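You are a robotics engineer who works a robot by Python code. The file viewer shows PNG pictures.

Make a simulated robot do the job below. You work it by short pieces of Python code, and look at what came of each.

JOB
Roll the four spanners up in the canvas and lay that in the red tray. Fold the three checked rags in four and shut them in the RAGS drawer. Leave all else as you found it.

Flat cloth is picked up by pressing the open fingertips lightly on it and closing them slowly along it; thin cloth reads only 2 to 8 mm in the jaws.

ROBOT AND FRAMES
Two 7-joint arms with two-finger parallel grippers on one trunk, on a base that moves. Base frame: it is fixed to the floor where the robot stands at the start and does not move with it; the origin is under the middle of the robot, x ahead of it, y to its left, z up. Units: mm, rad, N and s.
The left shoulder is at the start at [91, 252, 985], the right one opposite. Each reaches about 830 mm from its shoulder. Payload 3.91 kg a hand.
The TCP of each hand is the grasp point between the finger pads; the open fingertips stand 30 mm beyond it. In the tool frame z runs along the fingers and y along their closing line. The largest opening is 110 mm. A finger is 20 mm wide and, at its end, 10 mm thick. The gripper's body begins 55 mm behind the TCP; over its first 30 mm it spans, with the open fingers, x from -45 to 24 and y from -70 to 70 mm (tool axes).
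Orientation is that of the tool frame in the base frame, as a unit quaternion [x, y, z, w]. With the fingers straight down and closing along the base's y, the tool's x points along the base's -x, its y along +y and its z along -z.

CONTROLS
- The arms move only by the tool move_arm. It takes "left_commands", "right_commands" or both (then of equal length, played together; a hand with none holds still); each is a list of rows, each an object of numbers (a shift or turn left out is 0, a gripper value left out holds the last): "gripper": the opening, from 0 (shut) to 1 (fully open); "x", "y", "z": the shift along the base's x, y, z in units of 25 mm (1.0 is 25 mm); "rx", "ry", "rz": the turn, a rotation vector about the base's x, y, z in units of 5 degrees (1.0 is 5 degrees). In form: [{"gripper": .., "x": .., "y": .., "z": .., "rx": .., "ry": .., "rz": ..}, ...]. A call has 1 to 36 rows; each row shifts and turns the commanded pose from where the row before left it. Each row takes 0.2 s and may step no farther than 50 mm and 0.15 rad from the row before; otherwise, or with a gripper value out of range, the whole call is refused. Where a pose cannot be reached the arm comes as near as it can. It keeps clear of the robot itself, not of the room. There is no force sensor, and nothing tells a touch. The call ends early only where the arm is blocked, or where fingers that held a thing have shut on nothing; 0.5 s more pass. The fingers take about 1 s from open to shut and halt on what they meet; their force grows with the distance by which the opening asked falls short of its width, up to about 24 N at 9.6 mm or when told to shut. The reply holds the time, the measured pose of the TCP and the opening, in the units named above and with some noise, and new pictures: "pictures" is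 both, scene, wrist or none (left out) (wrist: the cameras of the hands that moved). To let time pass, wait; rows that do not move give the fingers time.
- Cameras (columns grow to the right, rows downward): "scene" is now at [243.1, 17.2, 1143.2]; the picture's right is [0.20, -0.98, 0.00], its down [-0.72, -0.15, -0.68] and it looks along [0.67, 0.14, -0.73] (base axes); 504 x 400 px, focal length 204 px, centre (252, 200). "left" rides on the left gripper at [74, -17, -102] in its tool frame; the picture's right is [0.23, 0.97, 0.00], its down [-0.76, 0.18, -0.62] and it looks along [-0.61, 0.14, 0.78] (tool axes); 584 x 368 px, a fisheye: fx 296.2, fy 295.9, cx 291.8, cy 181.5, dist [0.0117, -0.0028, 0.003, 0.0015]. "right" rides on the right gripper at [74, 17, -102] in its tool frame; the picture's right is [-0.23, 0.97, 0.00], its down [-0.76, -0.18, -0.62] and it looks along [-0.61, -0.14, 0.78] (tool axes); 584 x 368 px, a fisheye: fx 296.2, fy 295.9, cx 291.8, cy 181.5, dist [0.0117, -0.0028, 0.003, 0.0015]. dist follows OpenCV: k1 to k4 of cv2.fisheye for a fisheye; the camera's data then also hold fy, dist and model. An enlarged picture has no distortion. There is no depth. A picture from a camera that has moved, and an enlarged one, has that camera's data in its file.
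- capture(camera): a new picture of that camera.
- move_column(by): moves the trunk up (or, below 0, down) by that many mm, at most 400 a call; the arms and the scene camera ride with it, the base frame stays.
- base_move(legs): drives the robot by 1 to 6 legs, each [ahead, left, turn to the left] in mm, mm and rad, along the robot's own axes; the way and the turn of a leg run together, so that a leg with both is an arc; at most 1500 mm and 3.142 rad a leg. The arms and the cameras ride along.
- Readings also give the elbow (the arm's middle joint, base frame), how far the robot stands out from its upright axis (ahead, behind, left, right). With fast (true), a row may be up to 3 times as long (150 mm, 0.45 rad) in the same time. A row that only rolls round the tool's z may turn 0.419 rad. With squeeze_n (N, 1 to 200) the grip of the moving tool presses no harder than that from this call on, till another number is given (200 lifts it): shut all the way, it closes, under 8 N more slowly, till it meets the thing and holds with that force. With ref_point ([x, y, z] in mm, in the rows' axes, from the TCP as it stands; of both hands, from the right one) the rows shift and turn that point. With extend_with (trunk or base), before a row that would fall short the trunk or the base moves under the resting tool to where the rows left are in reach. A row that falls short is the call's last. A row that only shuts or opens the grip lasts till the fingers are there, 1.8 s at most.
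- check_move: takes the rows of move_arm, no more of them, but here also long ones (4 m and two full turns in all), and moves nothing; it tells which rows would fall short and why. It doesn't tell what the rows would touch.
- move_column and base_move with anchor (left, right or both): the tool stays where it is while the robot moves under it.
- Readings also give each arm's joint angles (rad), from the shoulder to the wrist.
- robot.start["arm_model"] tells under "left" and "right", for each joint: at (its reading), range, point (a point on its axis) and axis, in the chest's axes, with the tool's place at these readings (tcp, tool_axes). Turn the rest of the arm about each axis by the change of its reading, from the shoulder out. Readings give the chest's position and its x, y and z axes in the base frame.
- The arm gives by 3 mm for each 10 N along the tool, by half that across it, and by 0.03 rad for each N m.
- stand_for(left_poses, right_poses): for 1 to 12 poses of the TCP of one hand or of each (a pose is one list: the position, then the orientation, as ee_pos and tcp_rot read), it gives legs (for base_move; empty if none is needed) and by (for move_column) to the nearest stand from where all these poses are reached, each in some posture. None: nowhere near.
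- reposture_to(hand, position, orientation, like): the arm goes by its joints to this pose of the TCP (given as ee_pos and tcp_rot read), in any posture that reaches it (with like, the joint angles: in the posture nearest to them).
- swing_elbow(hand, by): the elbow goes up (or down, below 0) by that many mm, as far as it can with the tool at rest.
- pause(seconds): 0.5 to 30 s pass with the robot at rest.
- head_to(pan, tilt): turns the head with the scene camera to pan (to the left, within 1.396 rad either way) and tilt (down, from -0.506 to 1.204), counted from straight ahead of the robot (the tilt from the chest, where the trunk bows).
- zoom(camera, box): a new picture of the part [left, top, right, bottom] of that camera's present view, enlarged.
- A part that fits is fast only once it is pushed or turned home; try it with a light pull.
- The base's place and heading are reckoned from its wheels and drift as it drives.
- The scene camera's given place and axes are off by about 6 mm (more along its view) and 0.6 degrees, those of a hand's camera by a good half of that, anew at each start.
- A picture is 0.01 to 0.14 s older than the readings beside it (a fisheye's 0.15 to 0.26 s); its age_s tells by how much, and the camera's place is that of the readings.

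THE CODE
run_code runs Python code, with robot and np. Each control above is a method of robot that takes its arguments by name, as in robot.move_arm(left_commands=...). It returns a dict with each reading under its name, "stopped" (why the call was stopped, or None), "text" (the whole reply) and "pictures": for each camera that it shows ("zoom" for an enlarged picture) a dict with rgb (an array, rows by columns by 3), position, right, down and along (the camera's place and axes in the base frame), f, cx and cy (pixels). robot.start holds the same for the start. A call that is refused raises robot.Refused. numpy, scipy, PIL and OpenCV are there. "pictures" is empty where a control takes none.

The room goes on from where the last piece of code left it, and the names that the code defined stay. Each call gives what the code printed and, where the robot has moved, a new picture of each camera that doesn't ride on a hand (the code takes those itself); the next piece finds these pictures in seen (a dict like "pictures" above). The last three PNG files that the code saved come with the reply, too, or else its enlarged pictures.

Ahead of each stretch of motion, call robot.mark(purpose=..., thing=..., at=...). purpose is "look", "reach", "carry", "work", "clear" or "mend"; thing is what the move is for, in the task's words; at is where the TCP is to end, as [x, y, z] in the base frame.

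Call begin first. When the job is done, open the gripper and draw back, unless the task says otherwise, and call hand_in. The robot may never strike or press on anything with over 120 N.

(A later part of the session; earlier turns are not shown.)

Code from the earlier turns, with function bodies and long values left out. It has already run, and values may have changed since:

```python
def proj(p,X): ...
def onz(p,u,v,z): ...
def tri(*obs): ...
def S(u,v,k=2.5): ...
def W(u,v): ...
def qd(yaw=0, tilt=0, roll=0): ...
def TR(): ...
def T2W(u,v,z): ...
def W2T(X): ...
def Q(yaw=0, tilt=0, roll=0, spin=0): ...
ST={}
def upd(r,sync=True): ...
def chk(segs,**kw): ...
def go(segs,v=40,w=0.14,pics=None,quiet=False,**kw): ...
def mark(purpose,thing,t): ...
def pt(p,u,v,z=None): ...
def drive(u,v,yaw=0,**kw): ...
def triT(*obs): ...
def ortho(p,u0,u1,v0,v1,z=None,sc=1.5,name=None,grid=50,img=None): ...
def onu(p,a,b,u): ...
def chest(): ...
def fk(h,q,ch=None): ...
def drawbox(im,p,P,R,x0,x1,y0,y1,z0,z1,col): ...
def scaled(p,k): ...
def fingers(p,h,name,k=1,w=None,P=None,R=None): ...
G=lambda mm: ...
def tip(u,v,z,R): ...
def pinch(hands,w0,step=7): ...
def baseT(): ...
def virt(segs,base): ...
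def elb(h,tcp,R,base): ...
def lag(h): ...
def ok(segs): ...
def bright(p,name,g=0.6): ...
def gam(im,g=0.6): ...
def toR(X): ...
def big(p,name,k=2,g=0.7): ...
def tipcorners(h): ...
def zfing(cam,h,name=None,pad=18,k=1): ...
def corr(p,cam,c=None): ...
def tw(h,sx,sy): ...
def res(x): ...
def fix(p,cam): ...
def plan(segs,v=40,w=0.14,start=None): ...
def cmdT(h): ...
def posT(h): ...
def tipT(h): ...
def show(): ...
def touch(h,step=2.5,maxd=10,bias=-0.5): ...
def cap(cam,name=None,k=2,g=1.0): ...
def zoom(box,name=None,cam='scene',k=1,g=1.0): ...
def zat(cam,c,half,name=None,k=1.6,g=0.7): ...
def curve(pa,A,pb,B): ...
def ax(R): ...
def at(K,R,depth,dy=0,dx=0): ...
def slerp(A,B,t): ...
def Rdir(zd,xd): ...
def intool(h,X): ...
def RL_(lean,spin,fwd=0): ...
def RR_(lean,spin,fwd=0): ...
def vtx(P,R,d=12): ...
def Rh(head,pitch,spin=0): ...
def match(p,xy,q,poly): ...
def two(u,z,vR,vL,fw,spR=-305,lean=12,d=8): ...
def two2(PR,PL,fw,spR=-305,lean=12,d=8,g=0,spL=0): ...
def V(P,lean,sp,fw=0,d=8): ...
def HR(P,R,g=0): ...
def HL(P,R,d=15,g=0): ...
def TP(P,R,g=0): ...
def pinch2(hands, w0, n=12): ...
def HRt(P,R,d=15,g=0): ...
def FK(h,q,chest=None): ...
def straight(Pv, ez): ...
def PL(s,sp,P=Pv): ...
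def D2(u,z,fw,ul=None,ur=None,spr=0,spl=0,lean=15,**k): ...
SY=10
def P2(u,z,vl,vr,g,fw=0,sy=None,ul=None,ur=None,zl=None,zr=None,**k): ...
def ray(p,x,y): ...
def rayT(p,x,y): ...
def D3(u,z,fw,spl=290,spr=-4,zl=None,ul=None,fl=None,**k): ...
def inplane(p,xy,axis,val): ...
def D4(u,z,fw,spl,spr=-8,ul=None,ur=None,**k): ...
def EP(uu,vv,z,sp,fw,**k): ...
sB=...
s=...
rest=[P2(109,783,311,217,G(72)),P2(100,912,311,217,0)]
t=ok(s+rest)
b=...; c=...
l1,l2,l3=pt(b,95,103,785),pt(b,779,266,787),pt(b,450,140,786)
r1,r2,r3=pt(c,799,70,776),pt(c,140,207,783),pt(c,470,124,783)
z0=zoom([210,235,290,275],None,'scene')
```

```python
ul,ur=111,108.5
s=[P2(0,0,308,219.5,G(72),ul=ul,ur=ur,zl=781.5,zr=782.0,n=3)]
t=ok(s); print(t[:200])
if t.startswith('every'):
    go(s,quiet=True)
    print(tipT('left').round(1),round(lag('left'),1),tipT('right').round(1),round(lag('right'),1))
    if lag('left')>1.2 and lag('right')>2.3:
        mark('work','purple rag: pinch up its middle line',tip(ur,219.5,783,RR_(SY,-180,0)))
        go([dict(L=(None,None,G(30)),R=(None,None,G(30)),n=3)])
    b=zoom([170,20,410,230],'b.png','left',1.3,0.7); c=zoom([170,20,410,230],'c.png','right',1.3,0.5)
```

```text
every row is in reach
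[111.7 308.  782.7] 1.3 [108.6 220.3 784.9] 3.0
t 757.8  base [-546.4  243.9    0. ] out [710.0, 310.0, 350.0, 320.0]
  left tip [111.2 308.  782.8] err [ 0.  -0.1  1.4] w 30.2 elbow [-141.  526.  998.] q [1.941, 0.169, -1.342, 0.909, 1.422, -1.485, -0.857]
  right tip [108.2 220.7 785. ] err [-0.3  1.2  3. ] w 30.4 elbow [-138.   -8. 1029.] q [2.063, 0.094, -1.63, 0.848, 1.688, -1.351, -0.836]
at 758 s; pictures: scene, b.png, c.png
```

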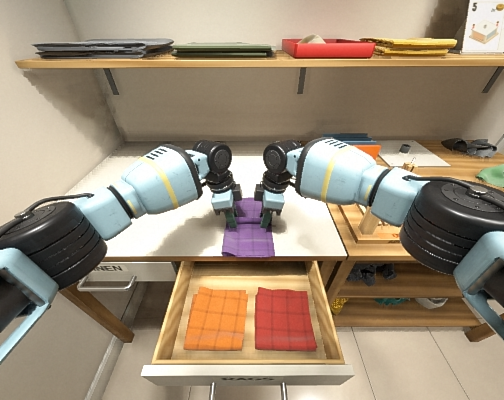

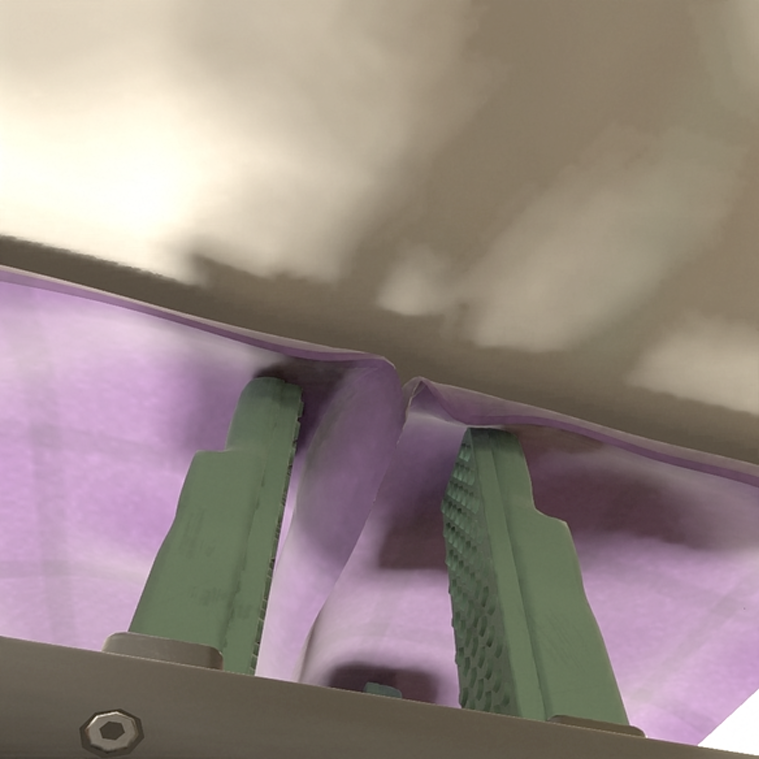

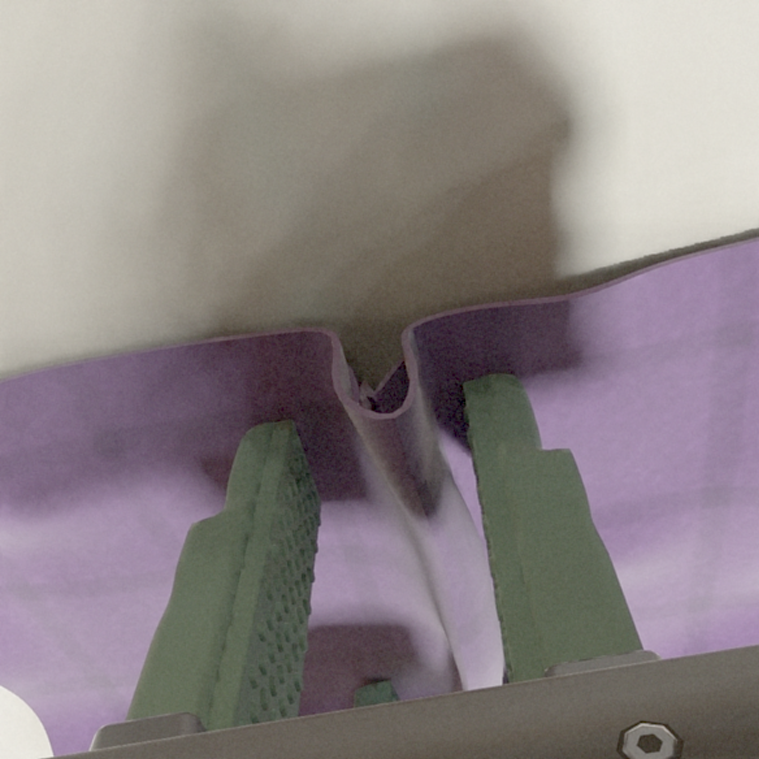

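```python
go([dict(L=(None,None,G(14)),R=(None,None,G(14)),n=1),dict(L=(None,None,0),R=(None,None,0),n=1)])
b=zoom([230,70,350,190],'b.png','left',1.2,0.6); c=zoom([230,70,350,190],'c.png','right',1.2,0.5)
z0=zoom([200,180,300,275],None,'scene'); a=big(z0,'a.png',1.6,0.7)
```

```text
t 763.8  base [-546.4  243.9    0. ] out [710.0, 310.0, 350.0, 320.0]
  left tip [111.4 307.7 783.8] err [ 0.1 -0.3  2.4] w 3.4 elbow [-141.  525.  998.] q [1.943, 0.168, -1.34, 0.906, 1.422, -1.485, -0.862]
  right tip [108.7 221.1 785.2] err [0.2 1.5 3.2] w 6.1 elbow [-138.   -8. 1029.] q [2.061, 0.094, -1.63, 0.848, 1.686, -1.349, -0.834]
at 764 s; pictures: scene, b.png, c.png, a.png
```

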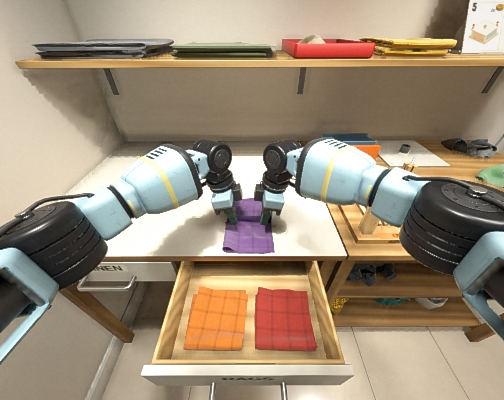

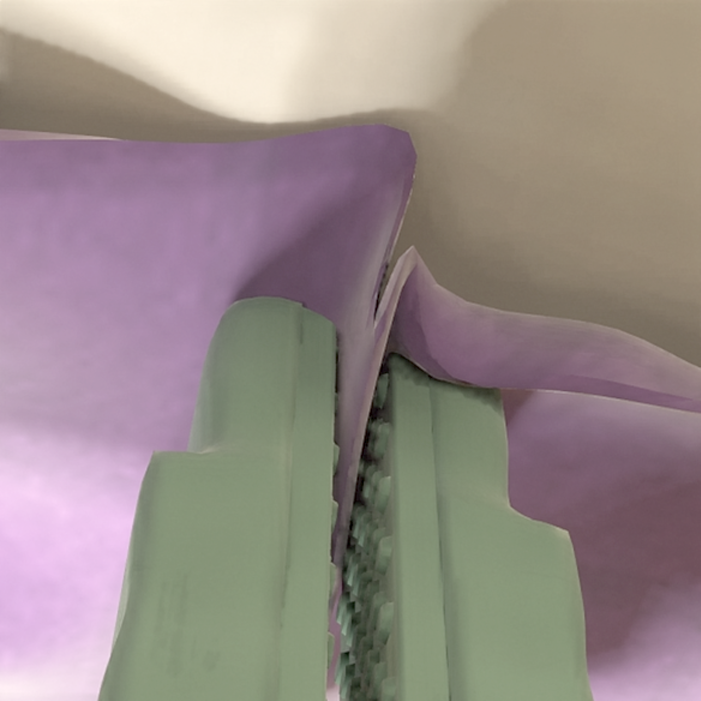

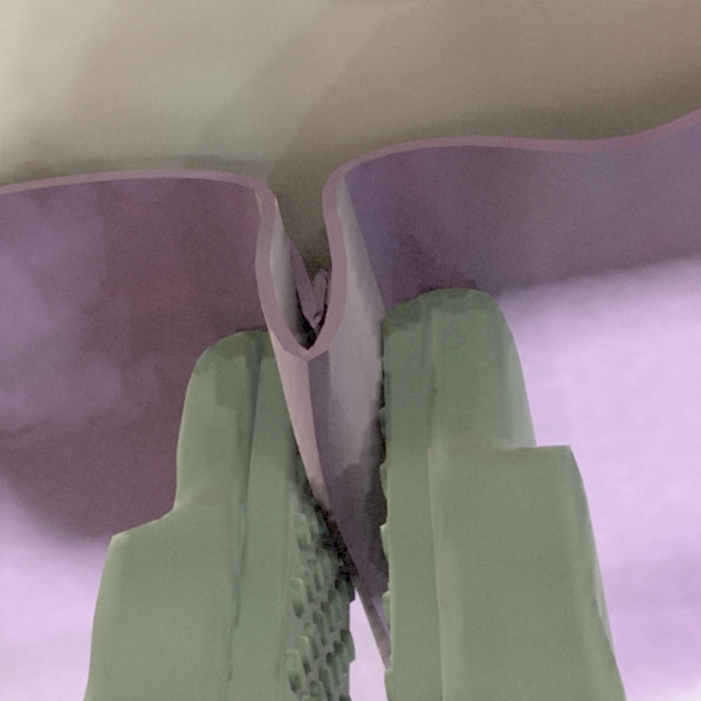

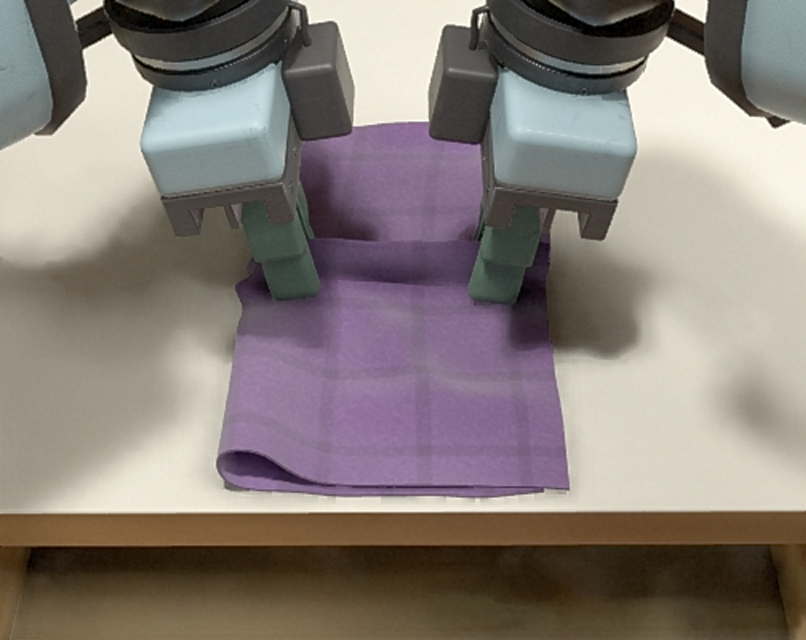

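```python
mark('carry','purple rag, folded in four: to the RAGS drawer',tip(-157,132,692,RR_(SY,-180,0)))
s=[P2(0,0,308,219.5,0,ul=ul,ur=ur,zl=815,zr=815,v=10),P2(0,0,308.5,219,0,ul=ul-5,ur=ur-4,zl=870,zr=870,v=18),P2(84,912,298.5,209,0,v=22)]
t=ok(s); print(t[:300])
if t.startswith('every'):
    go(s)
    b=cap('left','b.png',1.6,0.7); c=cap('right','c.png',1.6,0.7)
    z0=zoom([195,150,315,275],None,'scene'); a=big(z0,'a.png',1.7,0.6)
```

```text
every row is in reach
t 766.5  base [-546.4  243.9    0. ] out [680.0, 310.0, 370.0, 360.0]
  left tip [ 84.6 297.9 913. ] err [ 0.4 -0.5  1. ] w 3.4 elbow [-137.  541. 1058.] q [2.117, 0.215, -1.269, 1.082, 1.518, -1.682, -0.702]
  right tip [ 84.5 210.6 914. ] err [0.4 1.5 2. ] w 6.0 elbow [-141.  -43. 1097.] q [2.26, 0.202, -1.557, 1.063, 1.768, -1.525, -0.703]
at 769 s; pictures: scene, b.png, c.png, a.png
```

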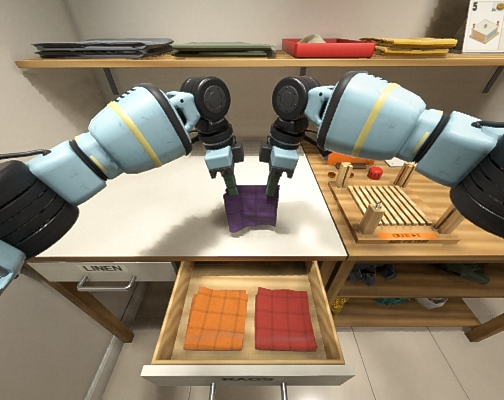

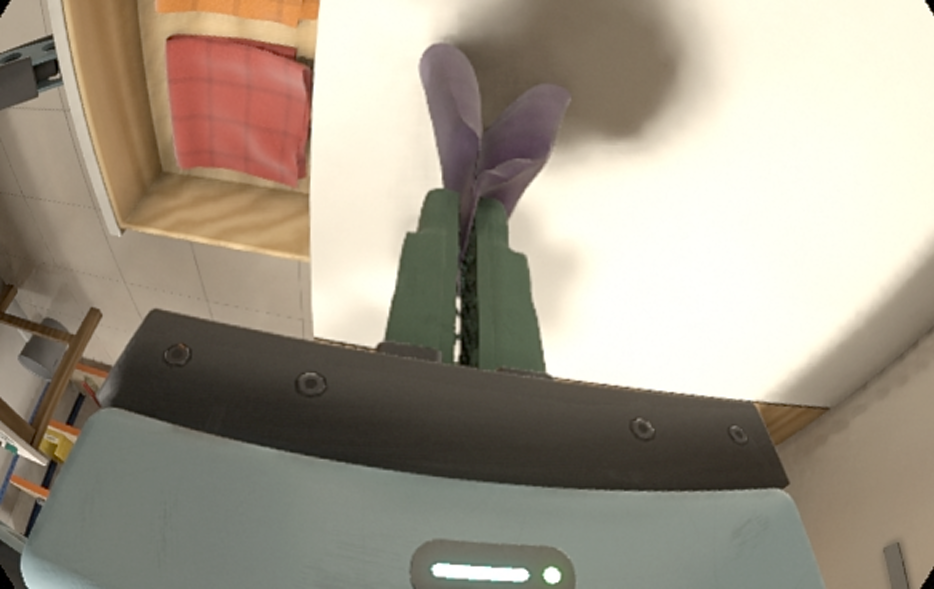

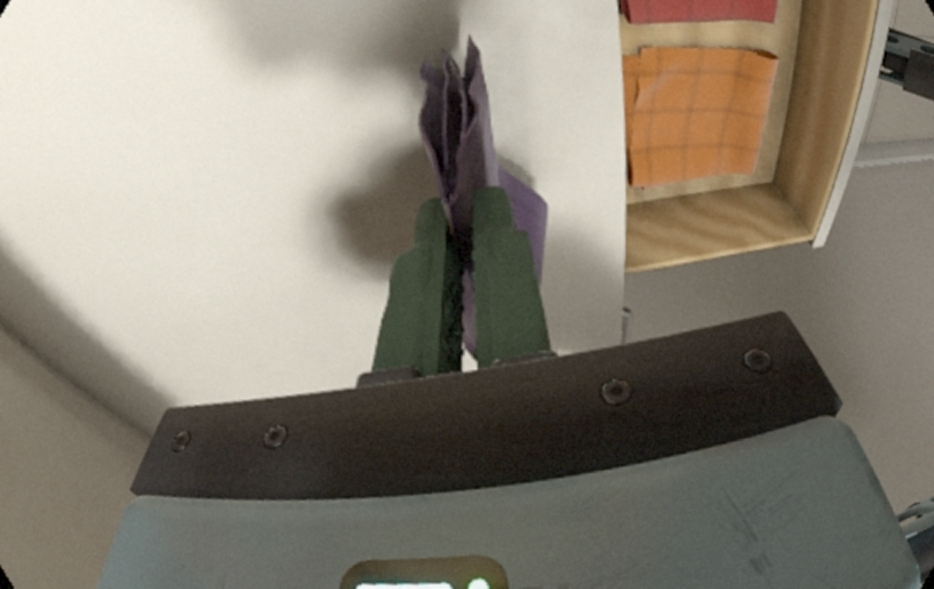

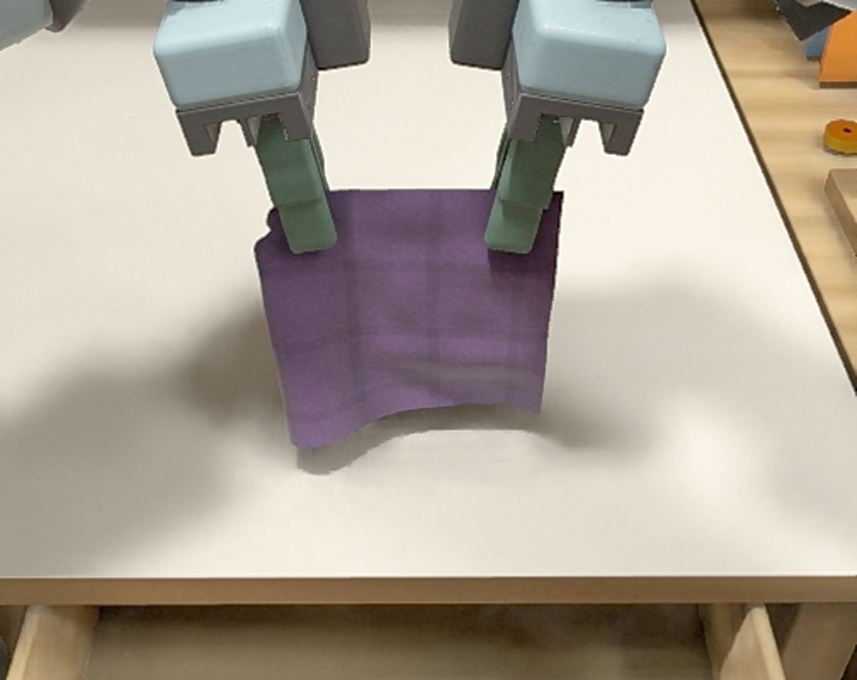

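```python
VL,VR=222,132.5
s=[P2(10,912,255,165.5,0,v=28),P2(-42,890,VL+3,VR+3,0,v=22),P2(-43,815,VL,VR,0,v=24),P2(-44,787,VL,VR,0,v=16),P2(-70,775,VL,VR,0,v=12),P2(-96,761,VL,VR,0,v=12)]
s2=[P2(-130,736,VL,VR,0,v=14),P2(-151,711,VL,VR,0,v=14),P2(-159,695,VL,VR,0,v=10),P2(-180,699,VL,VR,G(20),v=9),P2(-181,735,VL,VR,G(20),v=16)]
t=ok(s+s2); print(t[:300])
if t.startswith('every'):
    go(s)
    b=cap('left','b.png',1.6,0.7); c=cap('right','c.png',1.6,0.7)
    z0=zoom([200,220,350,370],None,'scene'); a=big(z0,'a.png',1.7,0.7)
```

```text
every row is in reach
t 773.0  base [-546.4  243.9    0. ] out [510.0, 310.0, 370.0, 510.0]
  left tip [-95.3 220.7 761.5] err [ 0.5 -1.3  0.5] w 3.4 elbow [-156.  562.  959.] q [1.822, 0.281, -1.449, 1.78, 1.292, -1.485, -0.101]
  right tip [-94.9 134.1 762.6] err [1.  1.5 1.6] w 6.0 elbow [-197. -195. 1029.] q [2.051, 0.689, -1.724, 2.014, 1.457, -1.241, -0.236]
at 773 s; pictures: scene, b.png, c.png, a.png
```

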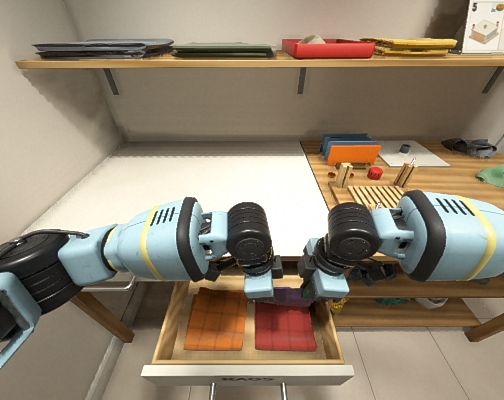

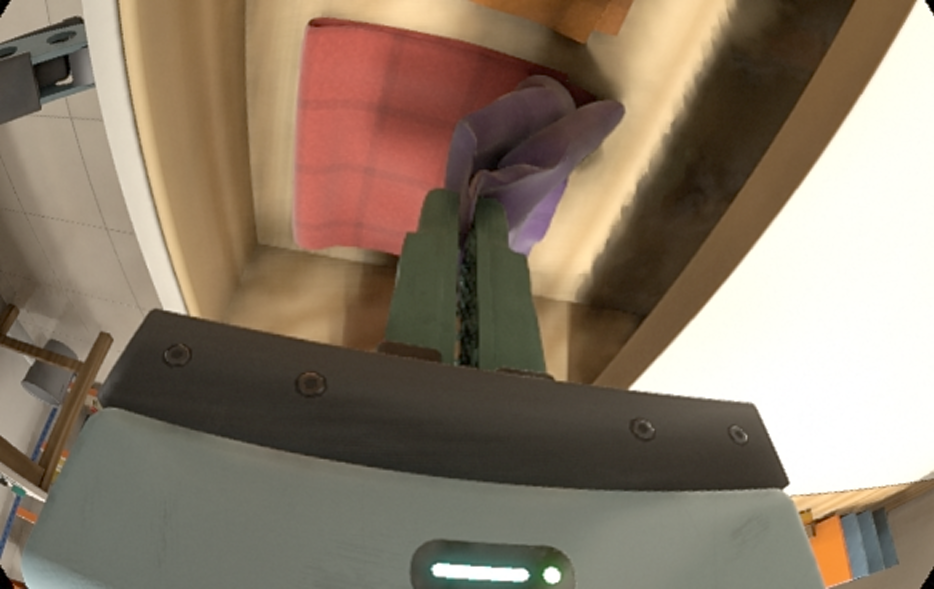

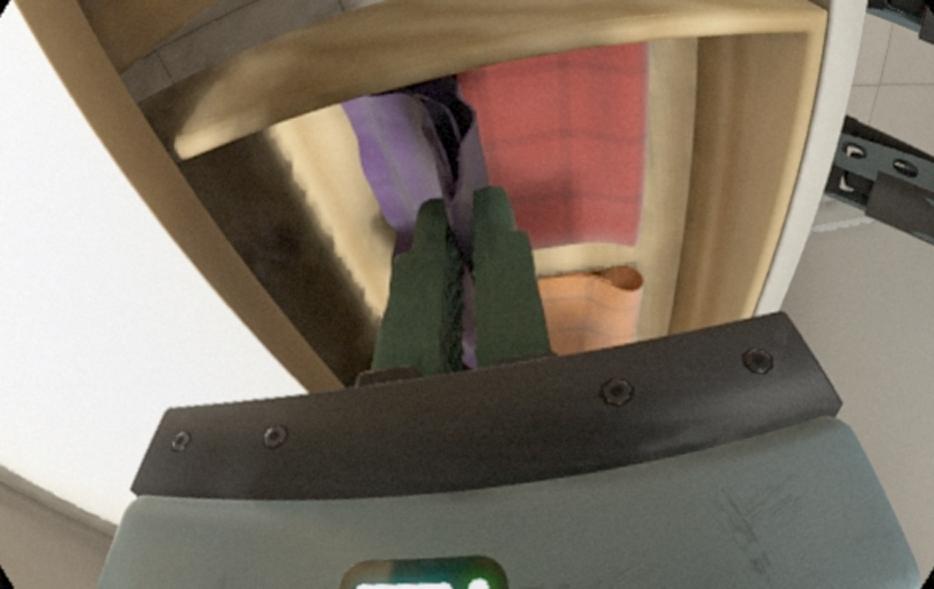

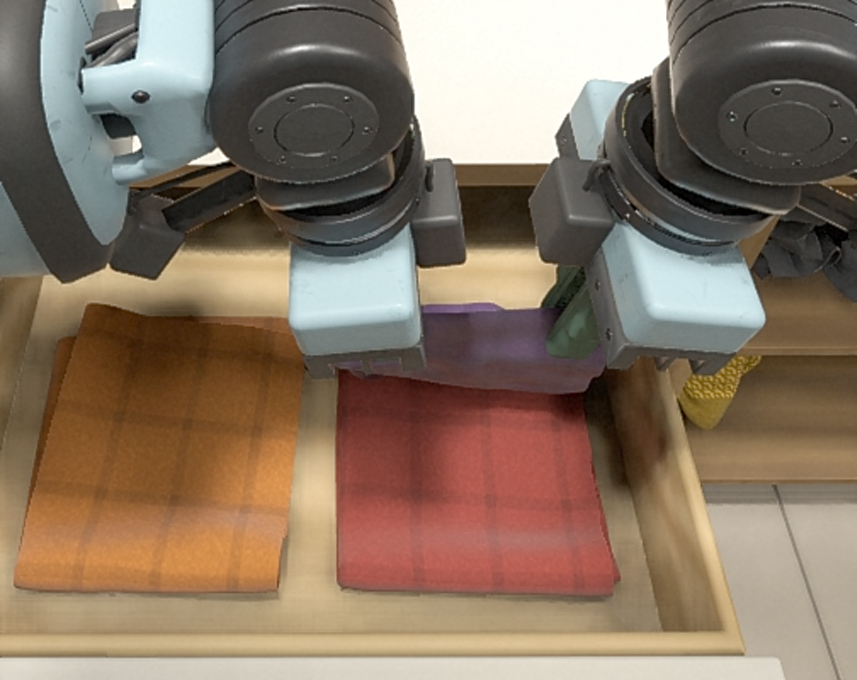

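```python
go(s2[:3],quiet=True)
s=[P2(-159,695,VL,VR,G(20),n=1),P2(-180,699,VL,VR,G(20),v=9),P2(-181,735,VL,VR,G(20),v=16),P2(-170,800,VL+15,VR,G(20),v=28),P2(-130,860,440,70,G(28),v=36)]
t=ok(s); print(t[:300])
if t.startswith('every'):
    mark('clear','purple rag',tip(-130,70,860,RR_(SY,-180,0)))
    go(s)
    z0=zoom([150,240,360,400],None,'scene'); a=big(z0,'a.png',1.9,0.7)
    ortho(z0,-215,10,85,445,z=668,sc=2.5,name='o.png');
    b=cap('left','b.png',1.6,0.7)
```

```text
every row is in reach
t 779.2  base [-546.4  243.9    0. ] out [470.0, 310.0, 580.0, 570.0]
  left tip [-129.5  440.2  861.4] err [0.4 0.3 1.4] w 26.4 elbow [-256.  753. 1012.] q [1.883, 0.951, -1.199, 2.22, 1.6, -1.62, -0.321]
  right tip [-129.9   70.4  861.7] err [0.  0.5 1.8] w 28.5 elbow [-251. -255. 1072.] q [2.21, 0.937, -1.588, 2.22, 1.676, -1.41, -0.291]
at 779 s; pictures: scene, a.png, o.png, b.png
```

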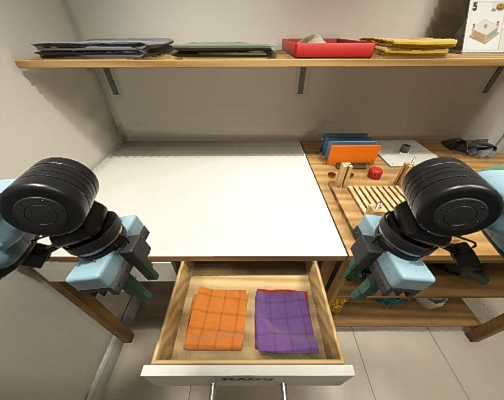

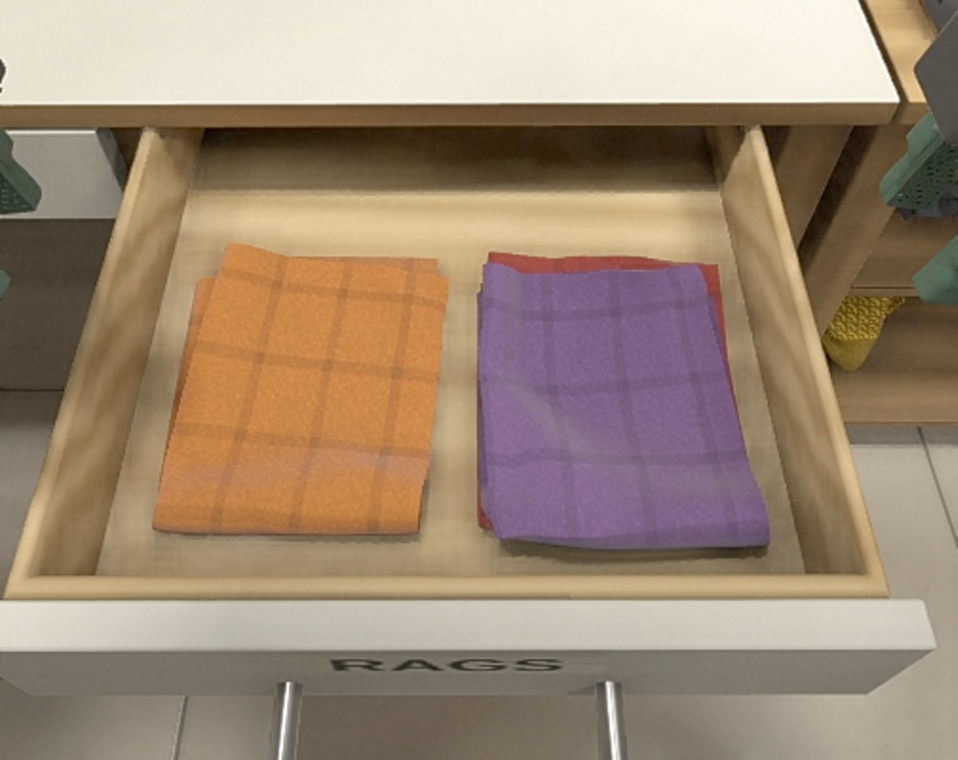

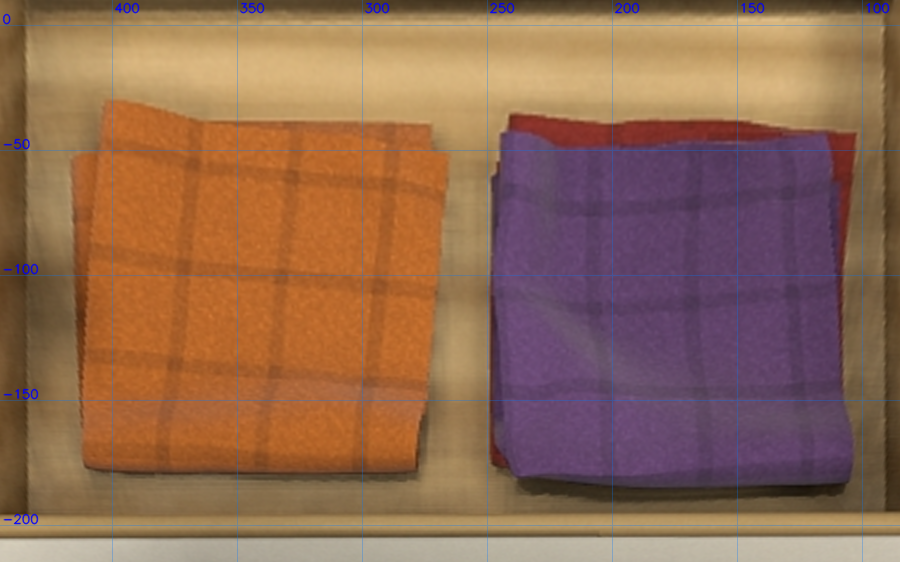

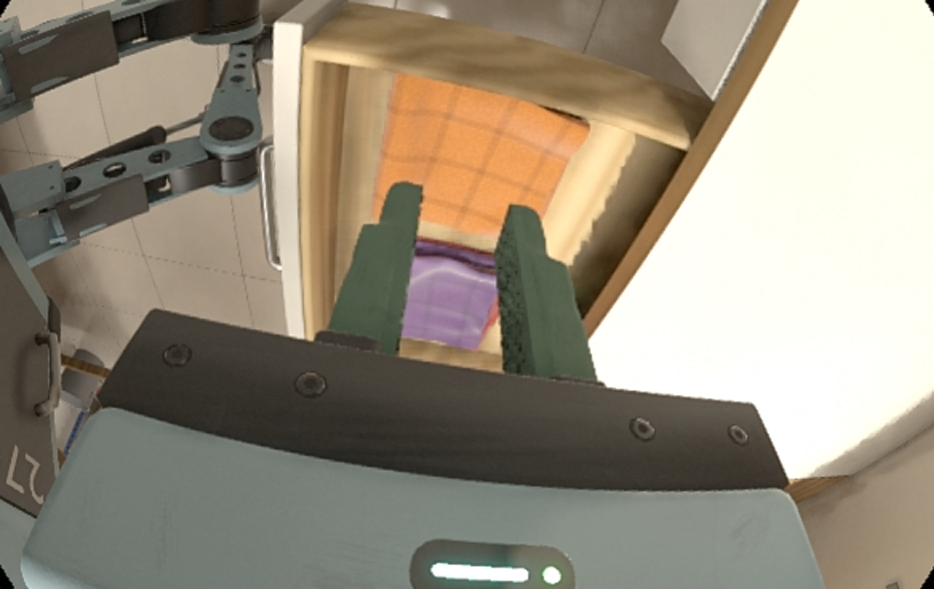

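```python
b=zoom([230,120,340,230],'b.png','left',1.4,0.7)
c=cap('right','c.png',1.6,0.7)
# handle grasp from various base places
Rh_=RR_(22,-180,52)
for bu in (-546.4,-620,-680,-740):
    H0=np.array([-273.,258,681]); H1=np.array([-42.,258,681])
    s=[dict(R=(at(H0,Rh_,-35),Rh_,G(28))),dict(R=(at(H0,Rh_,15),Rh_,G(28))),dict(R=(at(H1,Rh_,15),Rh_,0))]
    print(bu,ok(virt(s,(bu,243.9,0)))[:170])
for hd_,pi_ in [(60,30),(50,35),(70,45),(45,55),(75,25)]:
    R=Rh(hd_,pi_,-90)
    s=[dict(R=TP((-215,40,830),RR_(30,-140,15),0)),dict(R=TP((-270,120,780),R,0)),dict(R=TP((-262,135,708),R,0)),dict(R=TP((-15,135,708),R,0))]
    print(hd_,pi_,ok(s)[:170])
```

```text
-546.4 right hand would fall short: row 1, 2, 3 (row 1: joint 4 at its end (1 is at the shoulder); short by 225.0 mm and 0.681 rad; another posture of the arm reaches the last p
-620 right hand would fall short: row 1 (row 1: joint 4 at its end (1 is at the shoulder); short by 168.0 mm and 0.576 rad; another posture of the arm reaches the last pose; w
-680 every row is in reach
-740 every row is in reach
60 30 right hand would fall short: row 1, 2, 3, 4 (row 1: joint 4 at its end (1 is at the shoulder); short by 36.0 mm and 0.227 rad; another posture of the arm reaches the last
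50 35 right hand would fall short: row 1, 2, 3, 4, 5 (row 1: joint 4 at its end (1 is at the shoulder); short by 36.0 mm and 0.227 rad; another posture of the arm reaches the l
70 45 right hand would fall short: row 1, 2, 3, 4 (row 1: joint 4 at its end (1 is at the shoulder); short by 36.0 mm and 0.227 rad; another posture of the arm reaches the last
45 55 right hand would fall short: row 1, 2, 3, 4, 5 (row 1: joint 4 at its end (1 is at the shoulder); short by 36.0 mm and 0.227 rad; another posture of the arm reaches the l
75 25 right hand would fall short: row 1, 2, 3 (row 1: joint 4 at its end (1 is at the shoulder); short by 36.0 mm and 0.227 rad; another posture of the arm reaches the last po
at 779 s; pictures: scene, b.png, c.png
```

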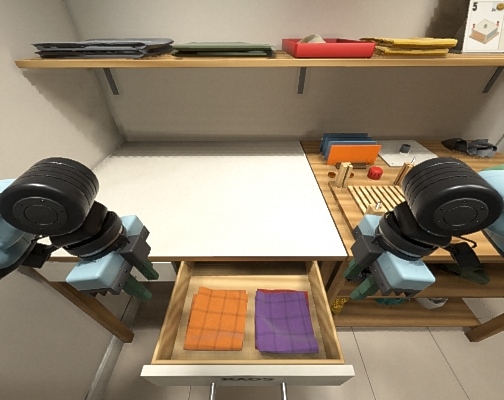

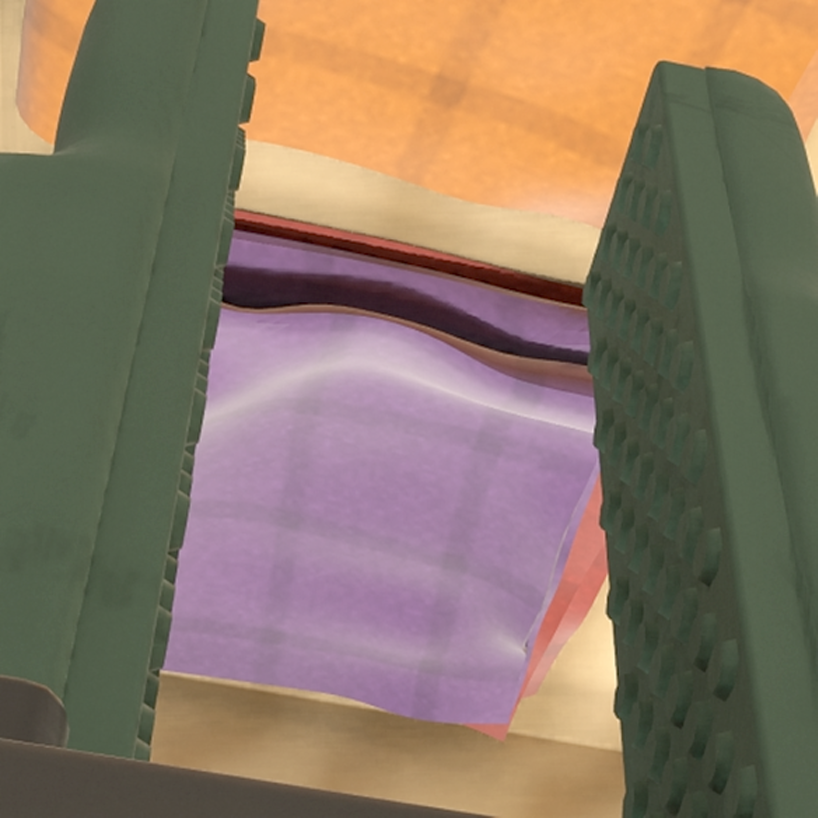

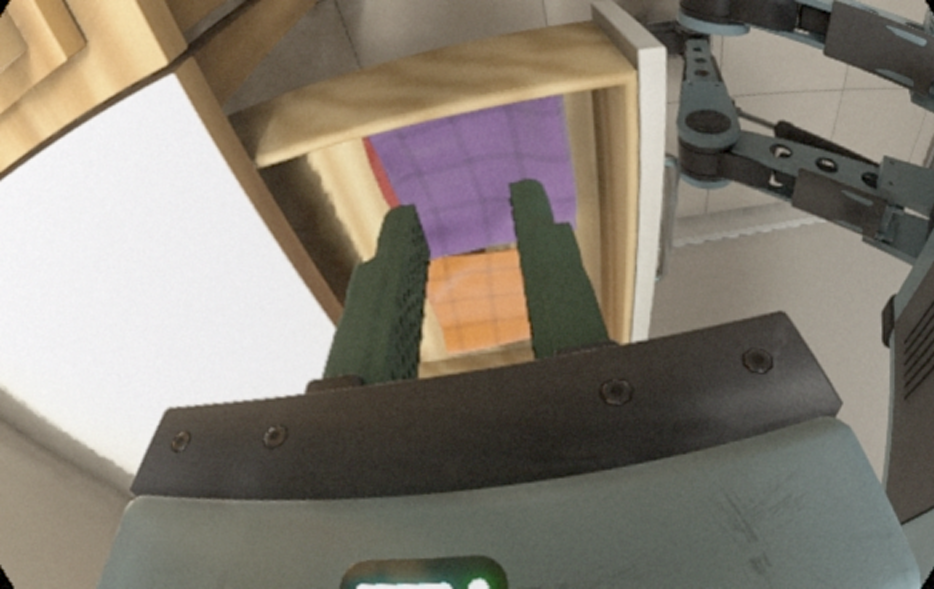

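```python
def onv(p,xy,vv):
    C,d=rayT(p,*xy); return (C+d*(vv-C[1])/d[1]).round(1)
for nme,xy,vv in [('red low',(400,240),248),('purple low',(400,262),247),('purple top edge',(345,308),244),('purple crest',(355,365),228),('far edge',(580,372),243)]:
    print(nme,onv(b,xy,vv))
z0=zoom([240,275,335,365],None,'scene'); a=big(z0,'a.png',1.9,0.6)
c=zoom([215,50,375,180],'c.png','right',1.5,0.6)
```

```text
red low [-102.1  248.   661. ]
purple low [-101.6  247.   666.3]
purple top edge [-111.3  244.   679.1]
purple crest [-106.2  228.   678.3]
far edge [-63.2 243.  683.4]
at 779 s; pictures: a.png, c.png
```

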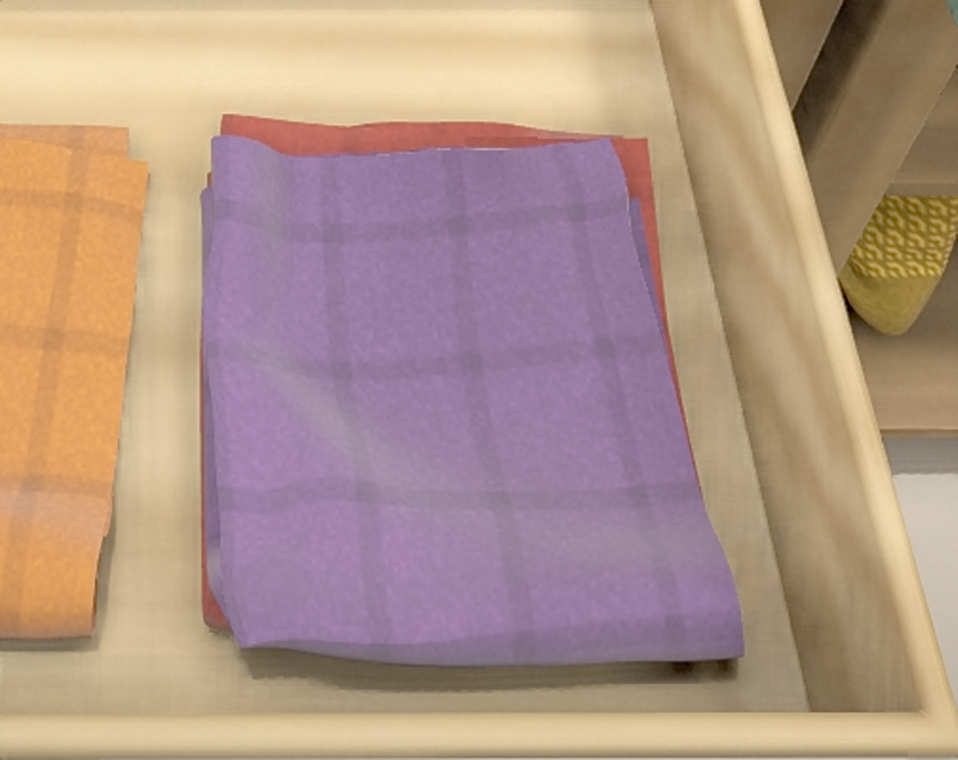

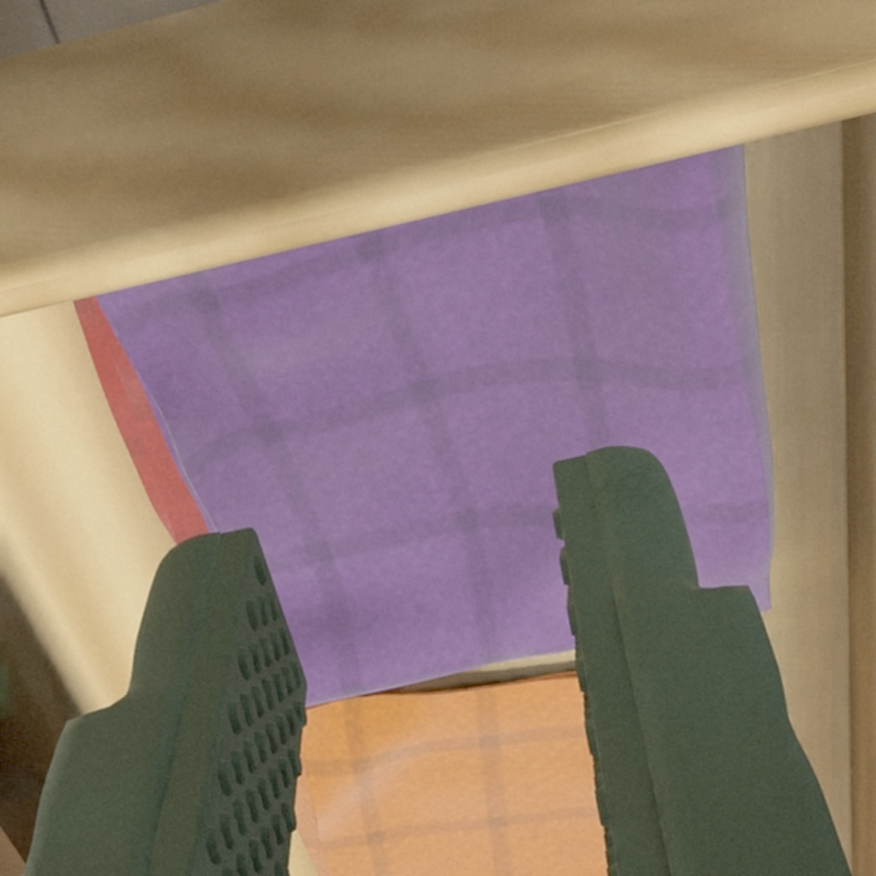

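```python
mark('reach','RAGS drawer handle',at((-273,258,681),Rh_,15))
drive(-700,243.9,0)
z0=zoom([150,230,360,400],None,'scene'); a=big(z0,'a.png',1.9,0.8)
ortho(z0,-320,-180,150,380,z=681,sc=4,grid=25,name='o.png');
```

```text
leg [-1.53634e+02  2.80000e-02  0.00000e+00] dt 1.6999999999999318 
base T [-696.  250.    0.] yaw -0.6
t 780.9  base [-6.96e+02  2.50e+02 -6.00e-01] out [470.0, 310.0, 580.0, 570.0]
  left tip [-281.5  438.7  861.2] err [0. 0. 0.] w 26.4 elbow [-406.  752. 1012.] q [1.883, 0.948, -1.201, 2.22, 1.599, -1.621, -0.318]
  right tip [-282.9   69.3  861.5] err [0. 0. 0.] w 28.5 elbow [-404. -257. 1072.] q [2.211, 0.935, -1.588, 2.22, 1.674, -1.41, -0.29]
at 781 s; pictures: scene, a.png, o.png
```

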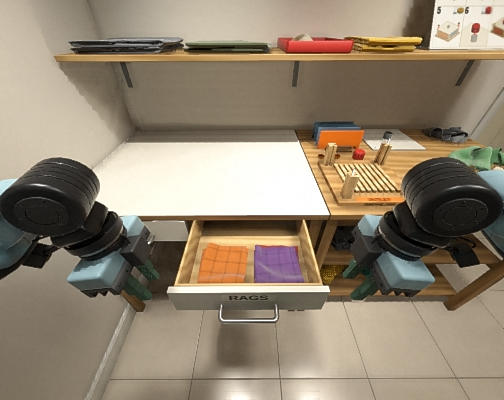

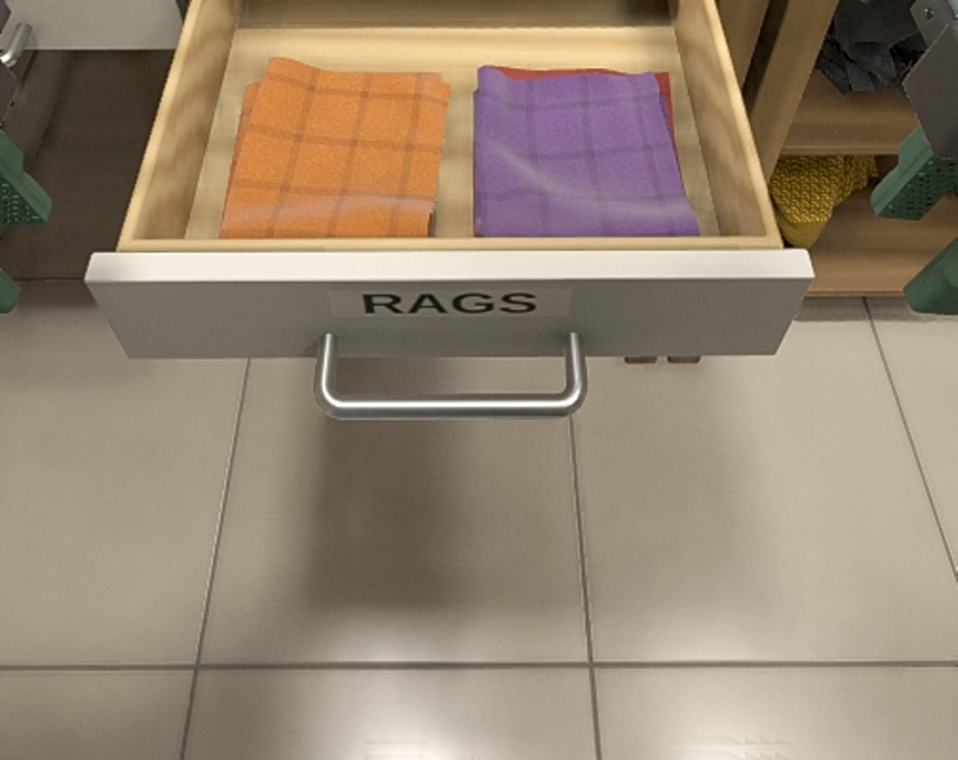

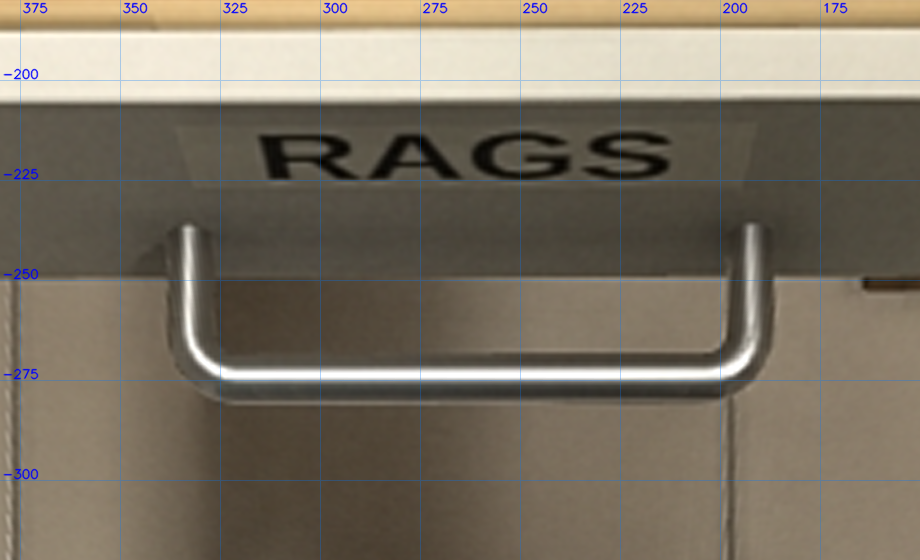

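```python
H0=np.array([-274.,258,681])
s=[dict(R=TP((-305,170,775),RR_(17,-180,32),G(30))),dict(R=(at(H0,Rh_,-22),Rh_,G(30)),v=24)]
s2=[dict(R=(at(H0,Rh_,15),Rh_,G(30))),dict(R=(at(H0+[234,0,0],Rh_,15),Rh_,0))]
t=ok(s+s2); print(t[:300])
if t.startswith('every'):
    go(s,v=32)
    c=cap('right','c.png',1.6,0.8)
    z0=zoom([190,270,330,380],None,'scene'); a=big(z0,'a.png',1.7,0.8)
```

```text
every row is in reach
t 783.4  base [-6.964e+02  2.500e+02 -6.000e-01] out [470.0, 310.0, 580.0, 440.0]
  left tip [-281.6  438.5  861.1] err [-0.1 -0.2 -0.1] w 26.4 elbow [-407.  752. 1012.] q [1.885, 0.948, -1.201, 2.22, 1.599, -1.621, -0.318]
  right tip [-290.2  250.5  693.5] err [-0.1  0.8 -0.1] w 28.5 elbow [-358. -119.  888.] q [1.614, 0.426, -2.005, 2.215, -0.192, -1.41, 0.382]
at 783 s; pictures: scene, c.png, a.png
```

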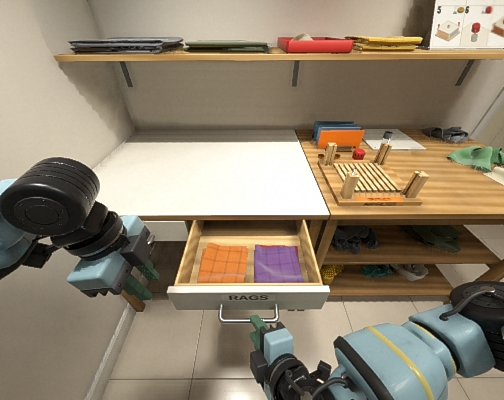

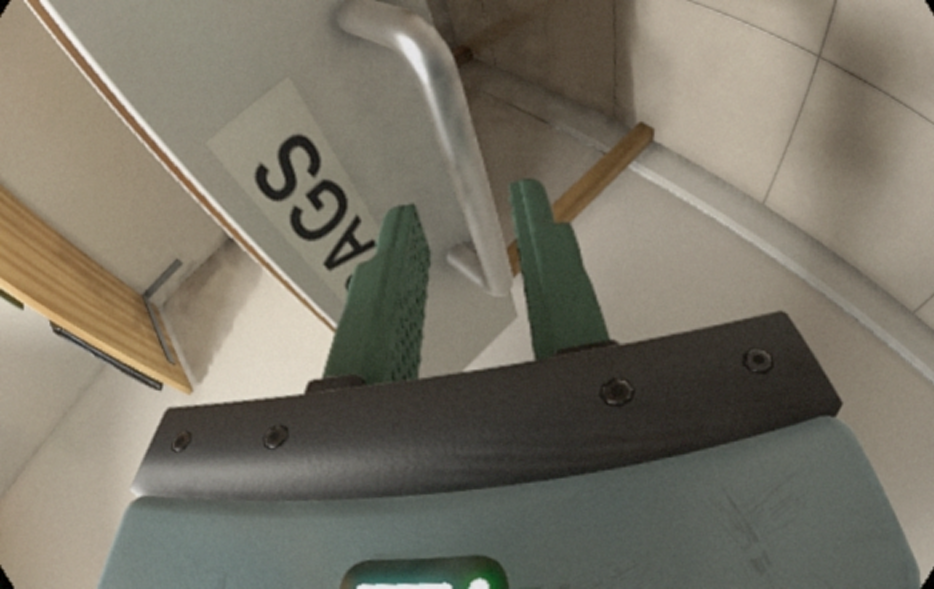

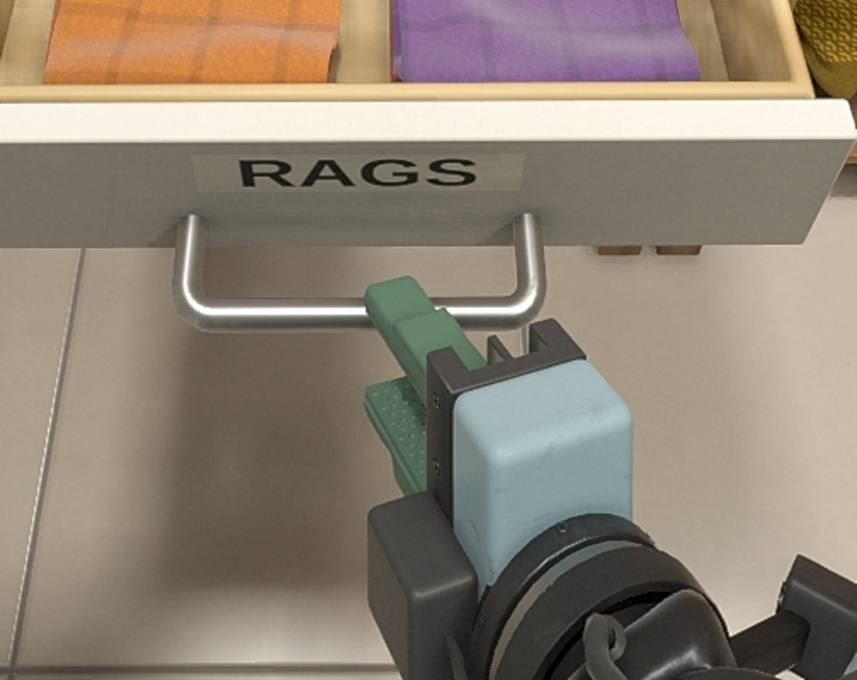

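```python
H0=np.array([-274.5,258,680])
go([dict(R=(at(H0,Rh_,15),Rh_,G(30)),v=14),dict(R=(None,None,0))])
w_=ST['right_gripper_width']
if 8<w_<15:
    mark('work','RAGS drawer: shut it',at((-42,258,681),Rh_,15))
    go([dict(R=(at(H0+[20,0,0],Rh_,15),Rh_,0),v=10),dict(R=(at(H0+[200,0,0],Rh_,15),Rh_,0),v=20),dict(R=(at(H0+[218,0,0],Rh_,15),Rh_,0),v=9)])
    c=cap('right','c.png',1.6,0.8)
    z0=zoom([110,190,340,290],None,'scene'); a=big(z0,'a.png',1.9,0.8)
```

```text
t 785.0  base [-6.964e+02  2.500e+02 -6.000e-01] out [470.0, 310.0, 580.0, 420.0]
  left tip [-281.5  438.7  860.9] err [ 0.   0.  -0.3] w 26.4 elbow [-407.  752. 1012.] q [1.883, 0.948, -1.201, 2.22, 1.599, -1.621, -0.318]
  right tip [-262.3  263.7  671.9] err [1.2 0.1 0.5] w 11.8 elbow [-354. -107.  887.] q [1.618, 0.386, -1.997, 2.08, -0.173, -1.312, 0.4]
t 788.1  base [-6.964e+02  2.500e+02 -6.000e-01] out [660.0, 310.0, 580.0, 390.0]
  left tip [-282.   438.4  861.2] err [-0.5 -0.3  0.1] w 26.4 elbow [-406.  752. 1012.] q [1.885, 0.948, -1.199, 2.22, 1.6, -1.623, -0.316]
  right tip [-48.9 263.2 670.9] err [-3.2 -0.5 -0.4] w 11.8 elbow [-318.  -74.  938.] q [1.805, 0.284, -1.915, 1.438, 0.127, -0.695, 0.29]
at 788 s; pictures: scene, c.png, a.png
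```

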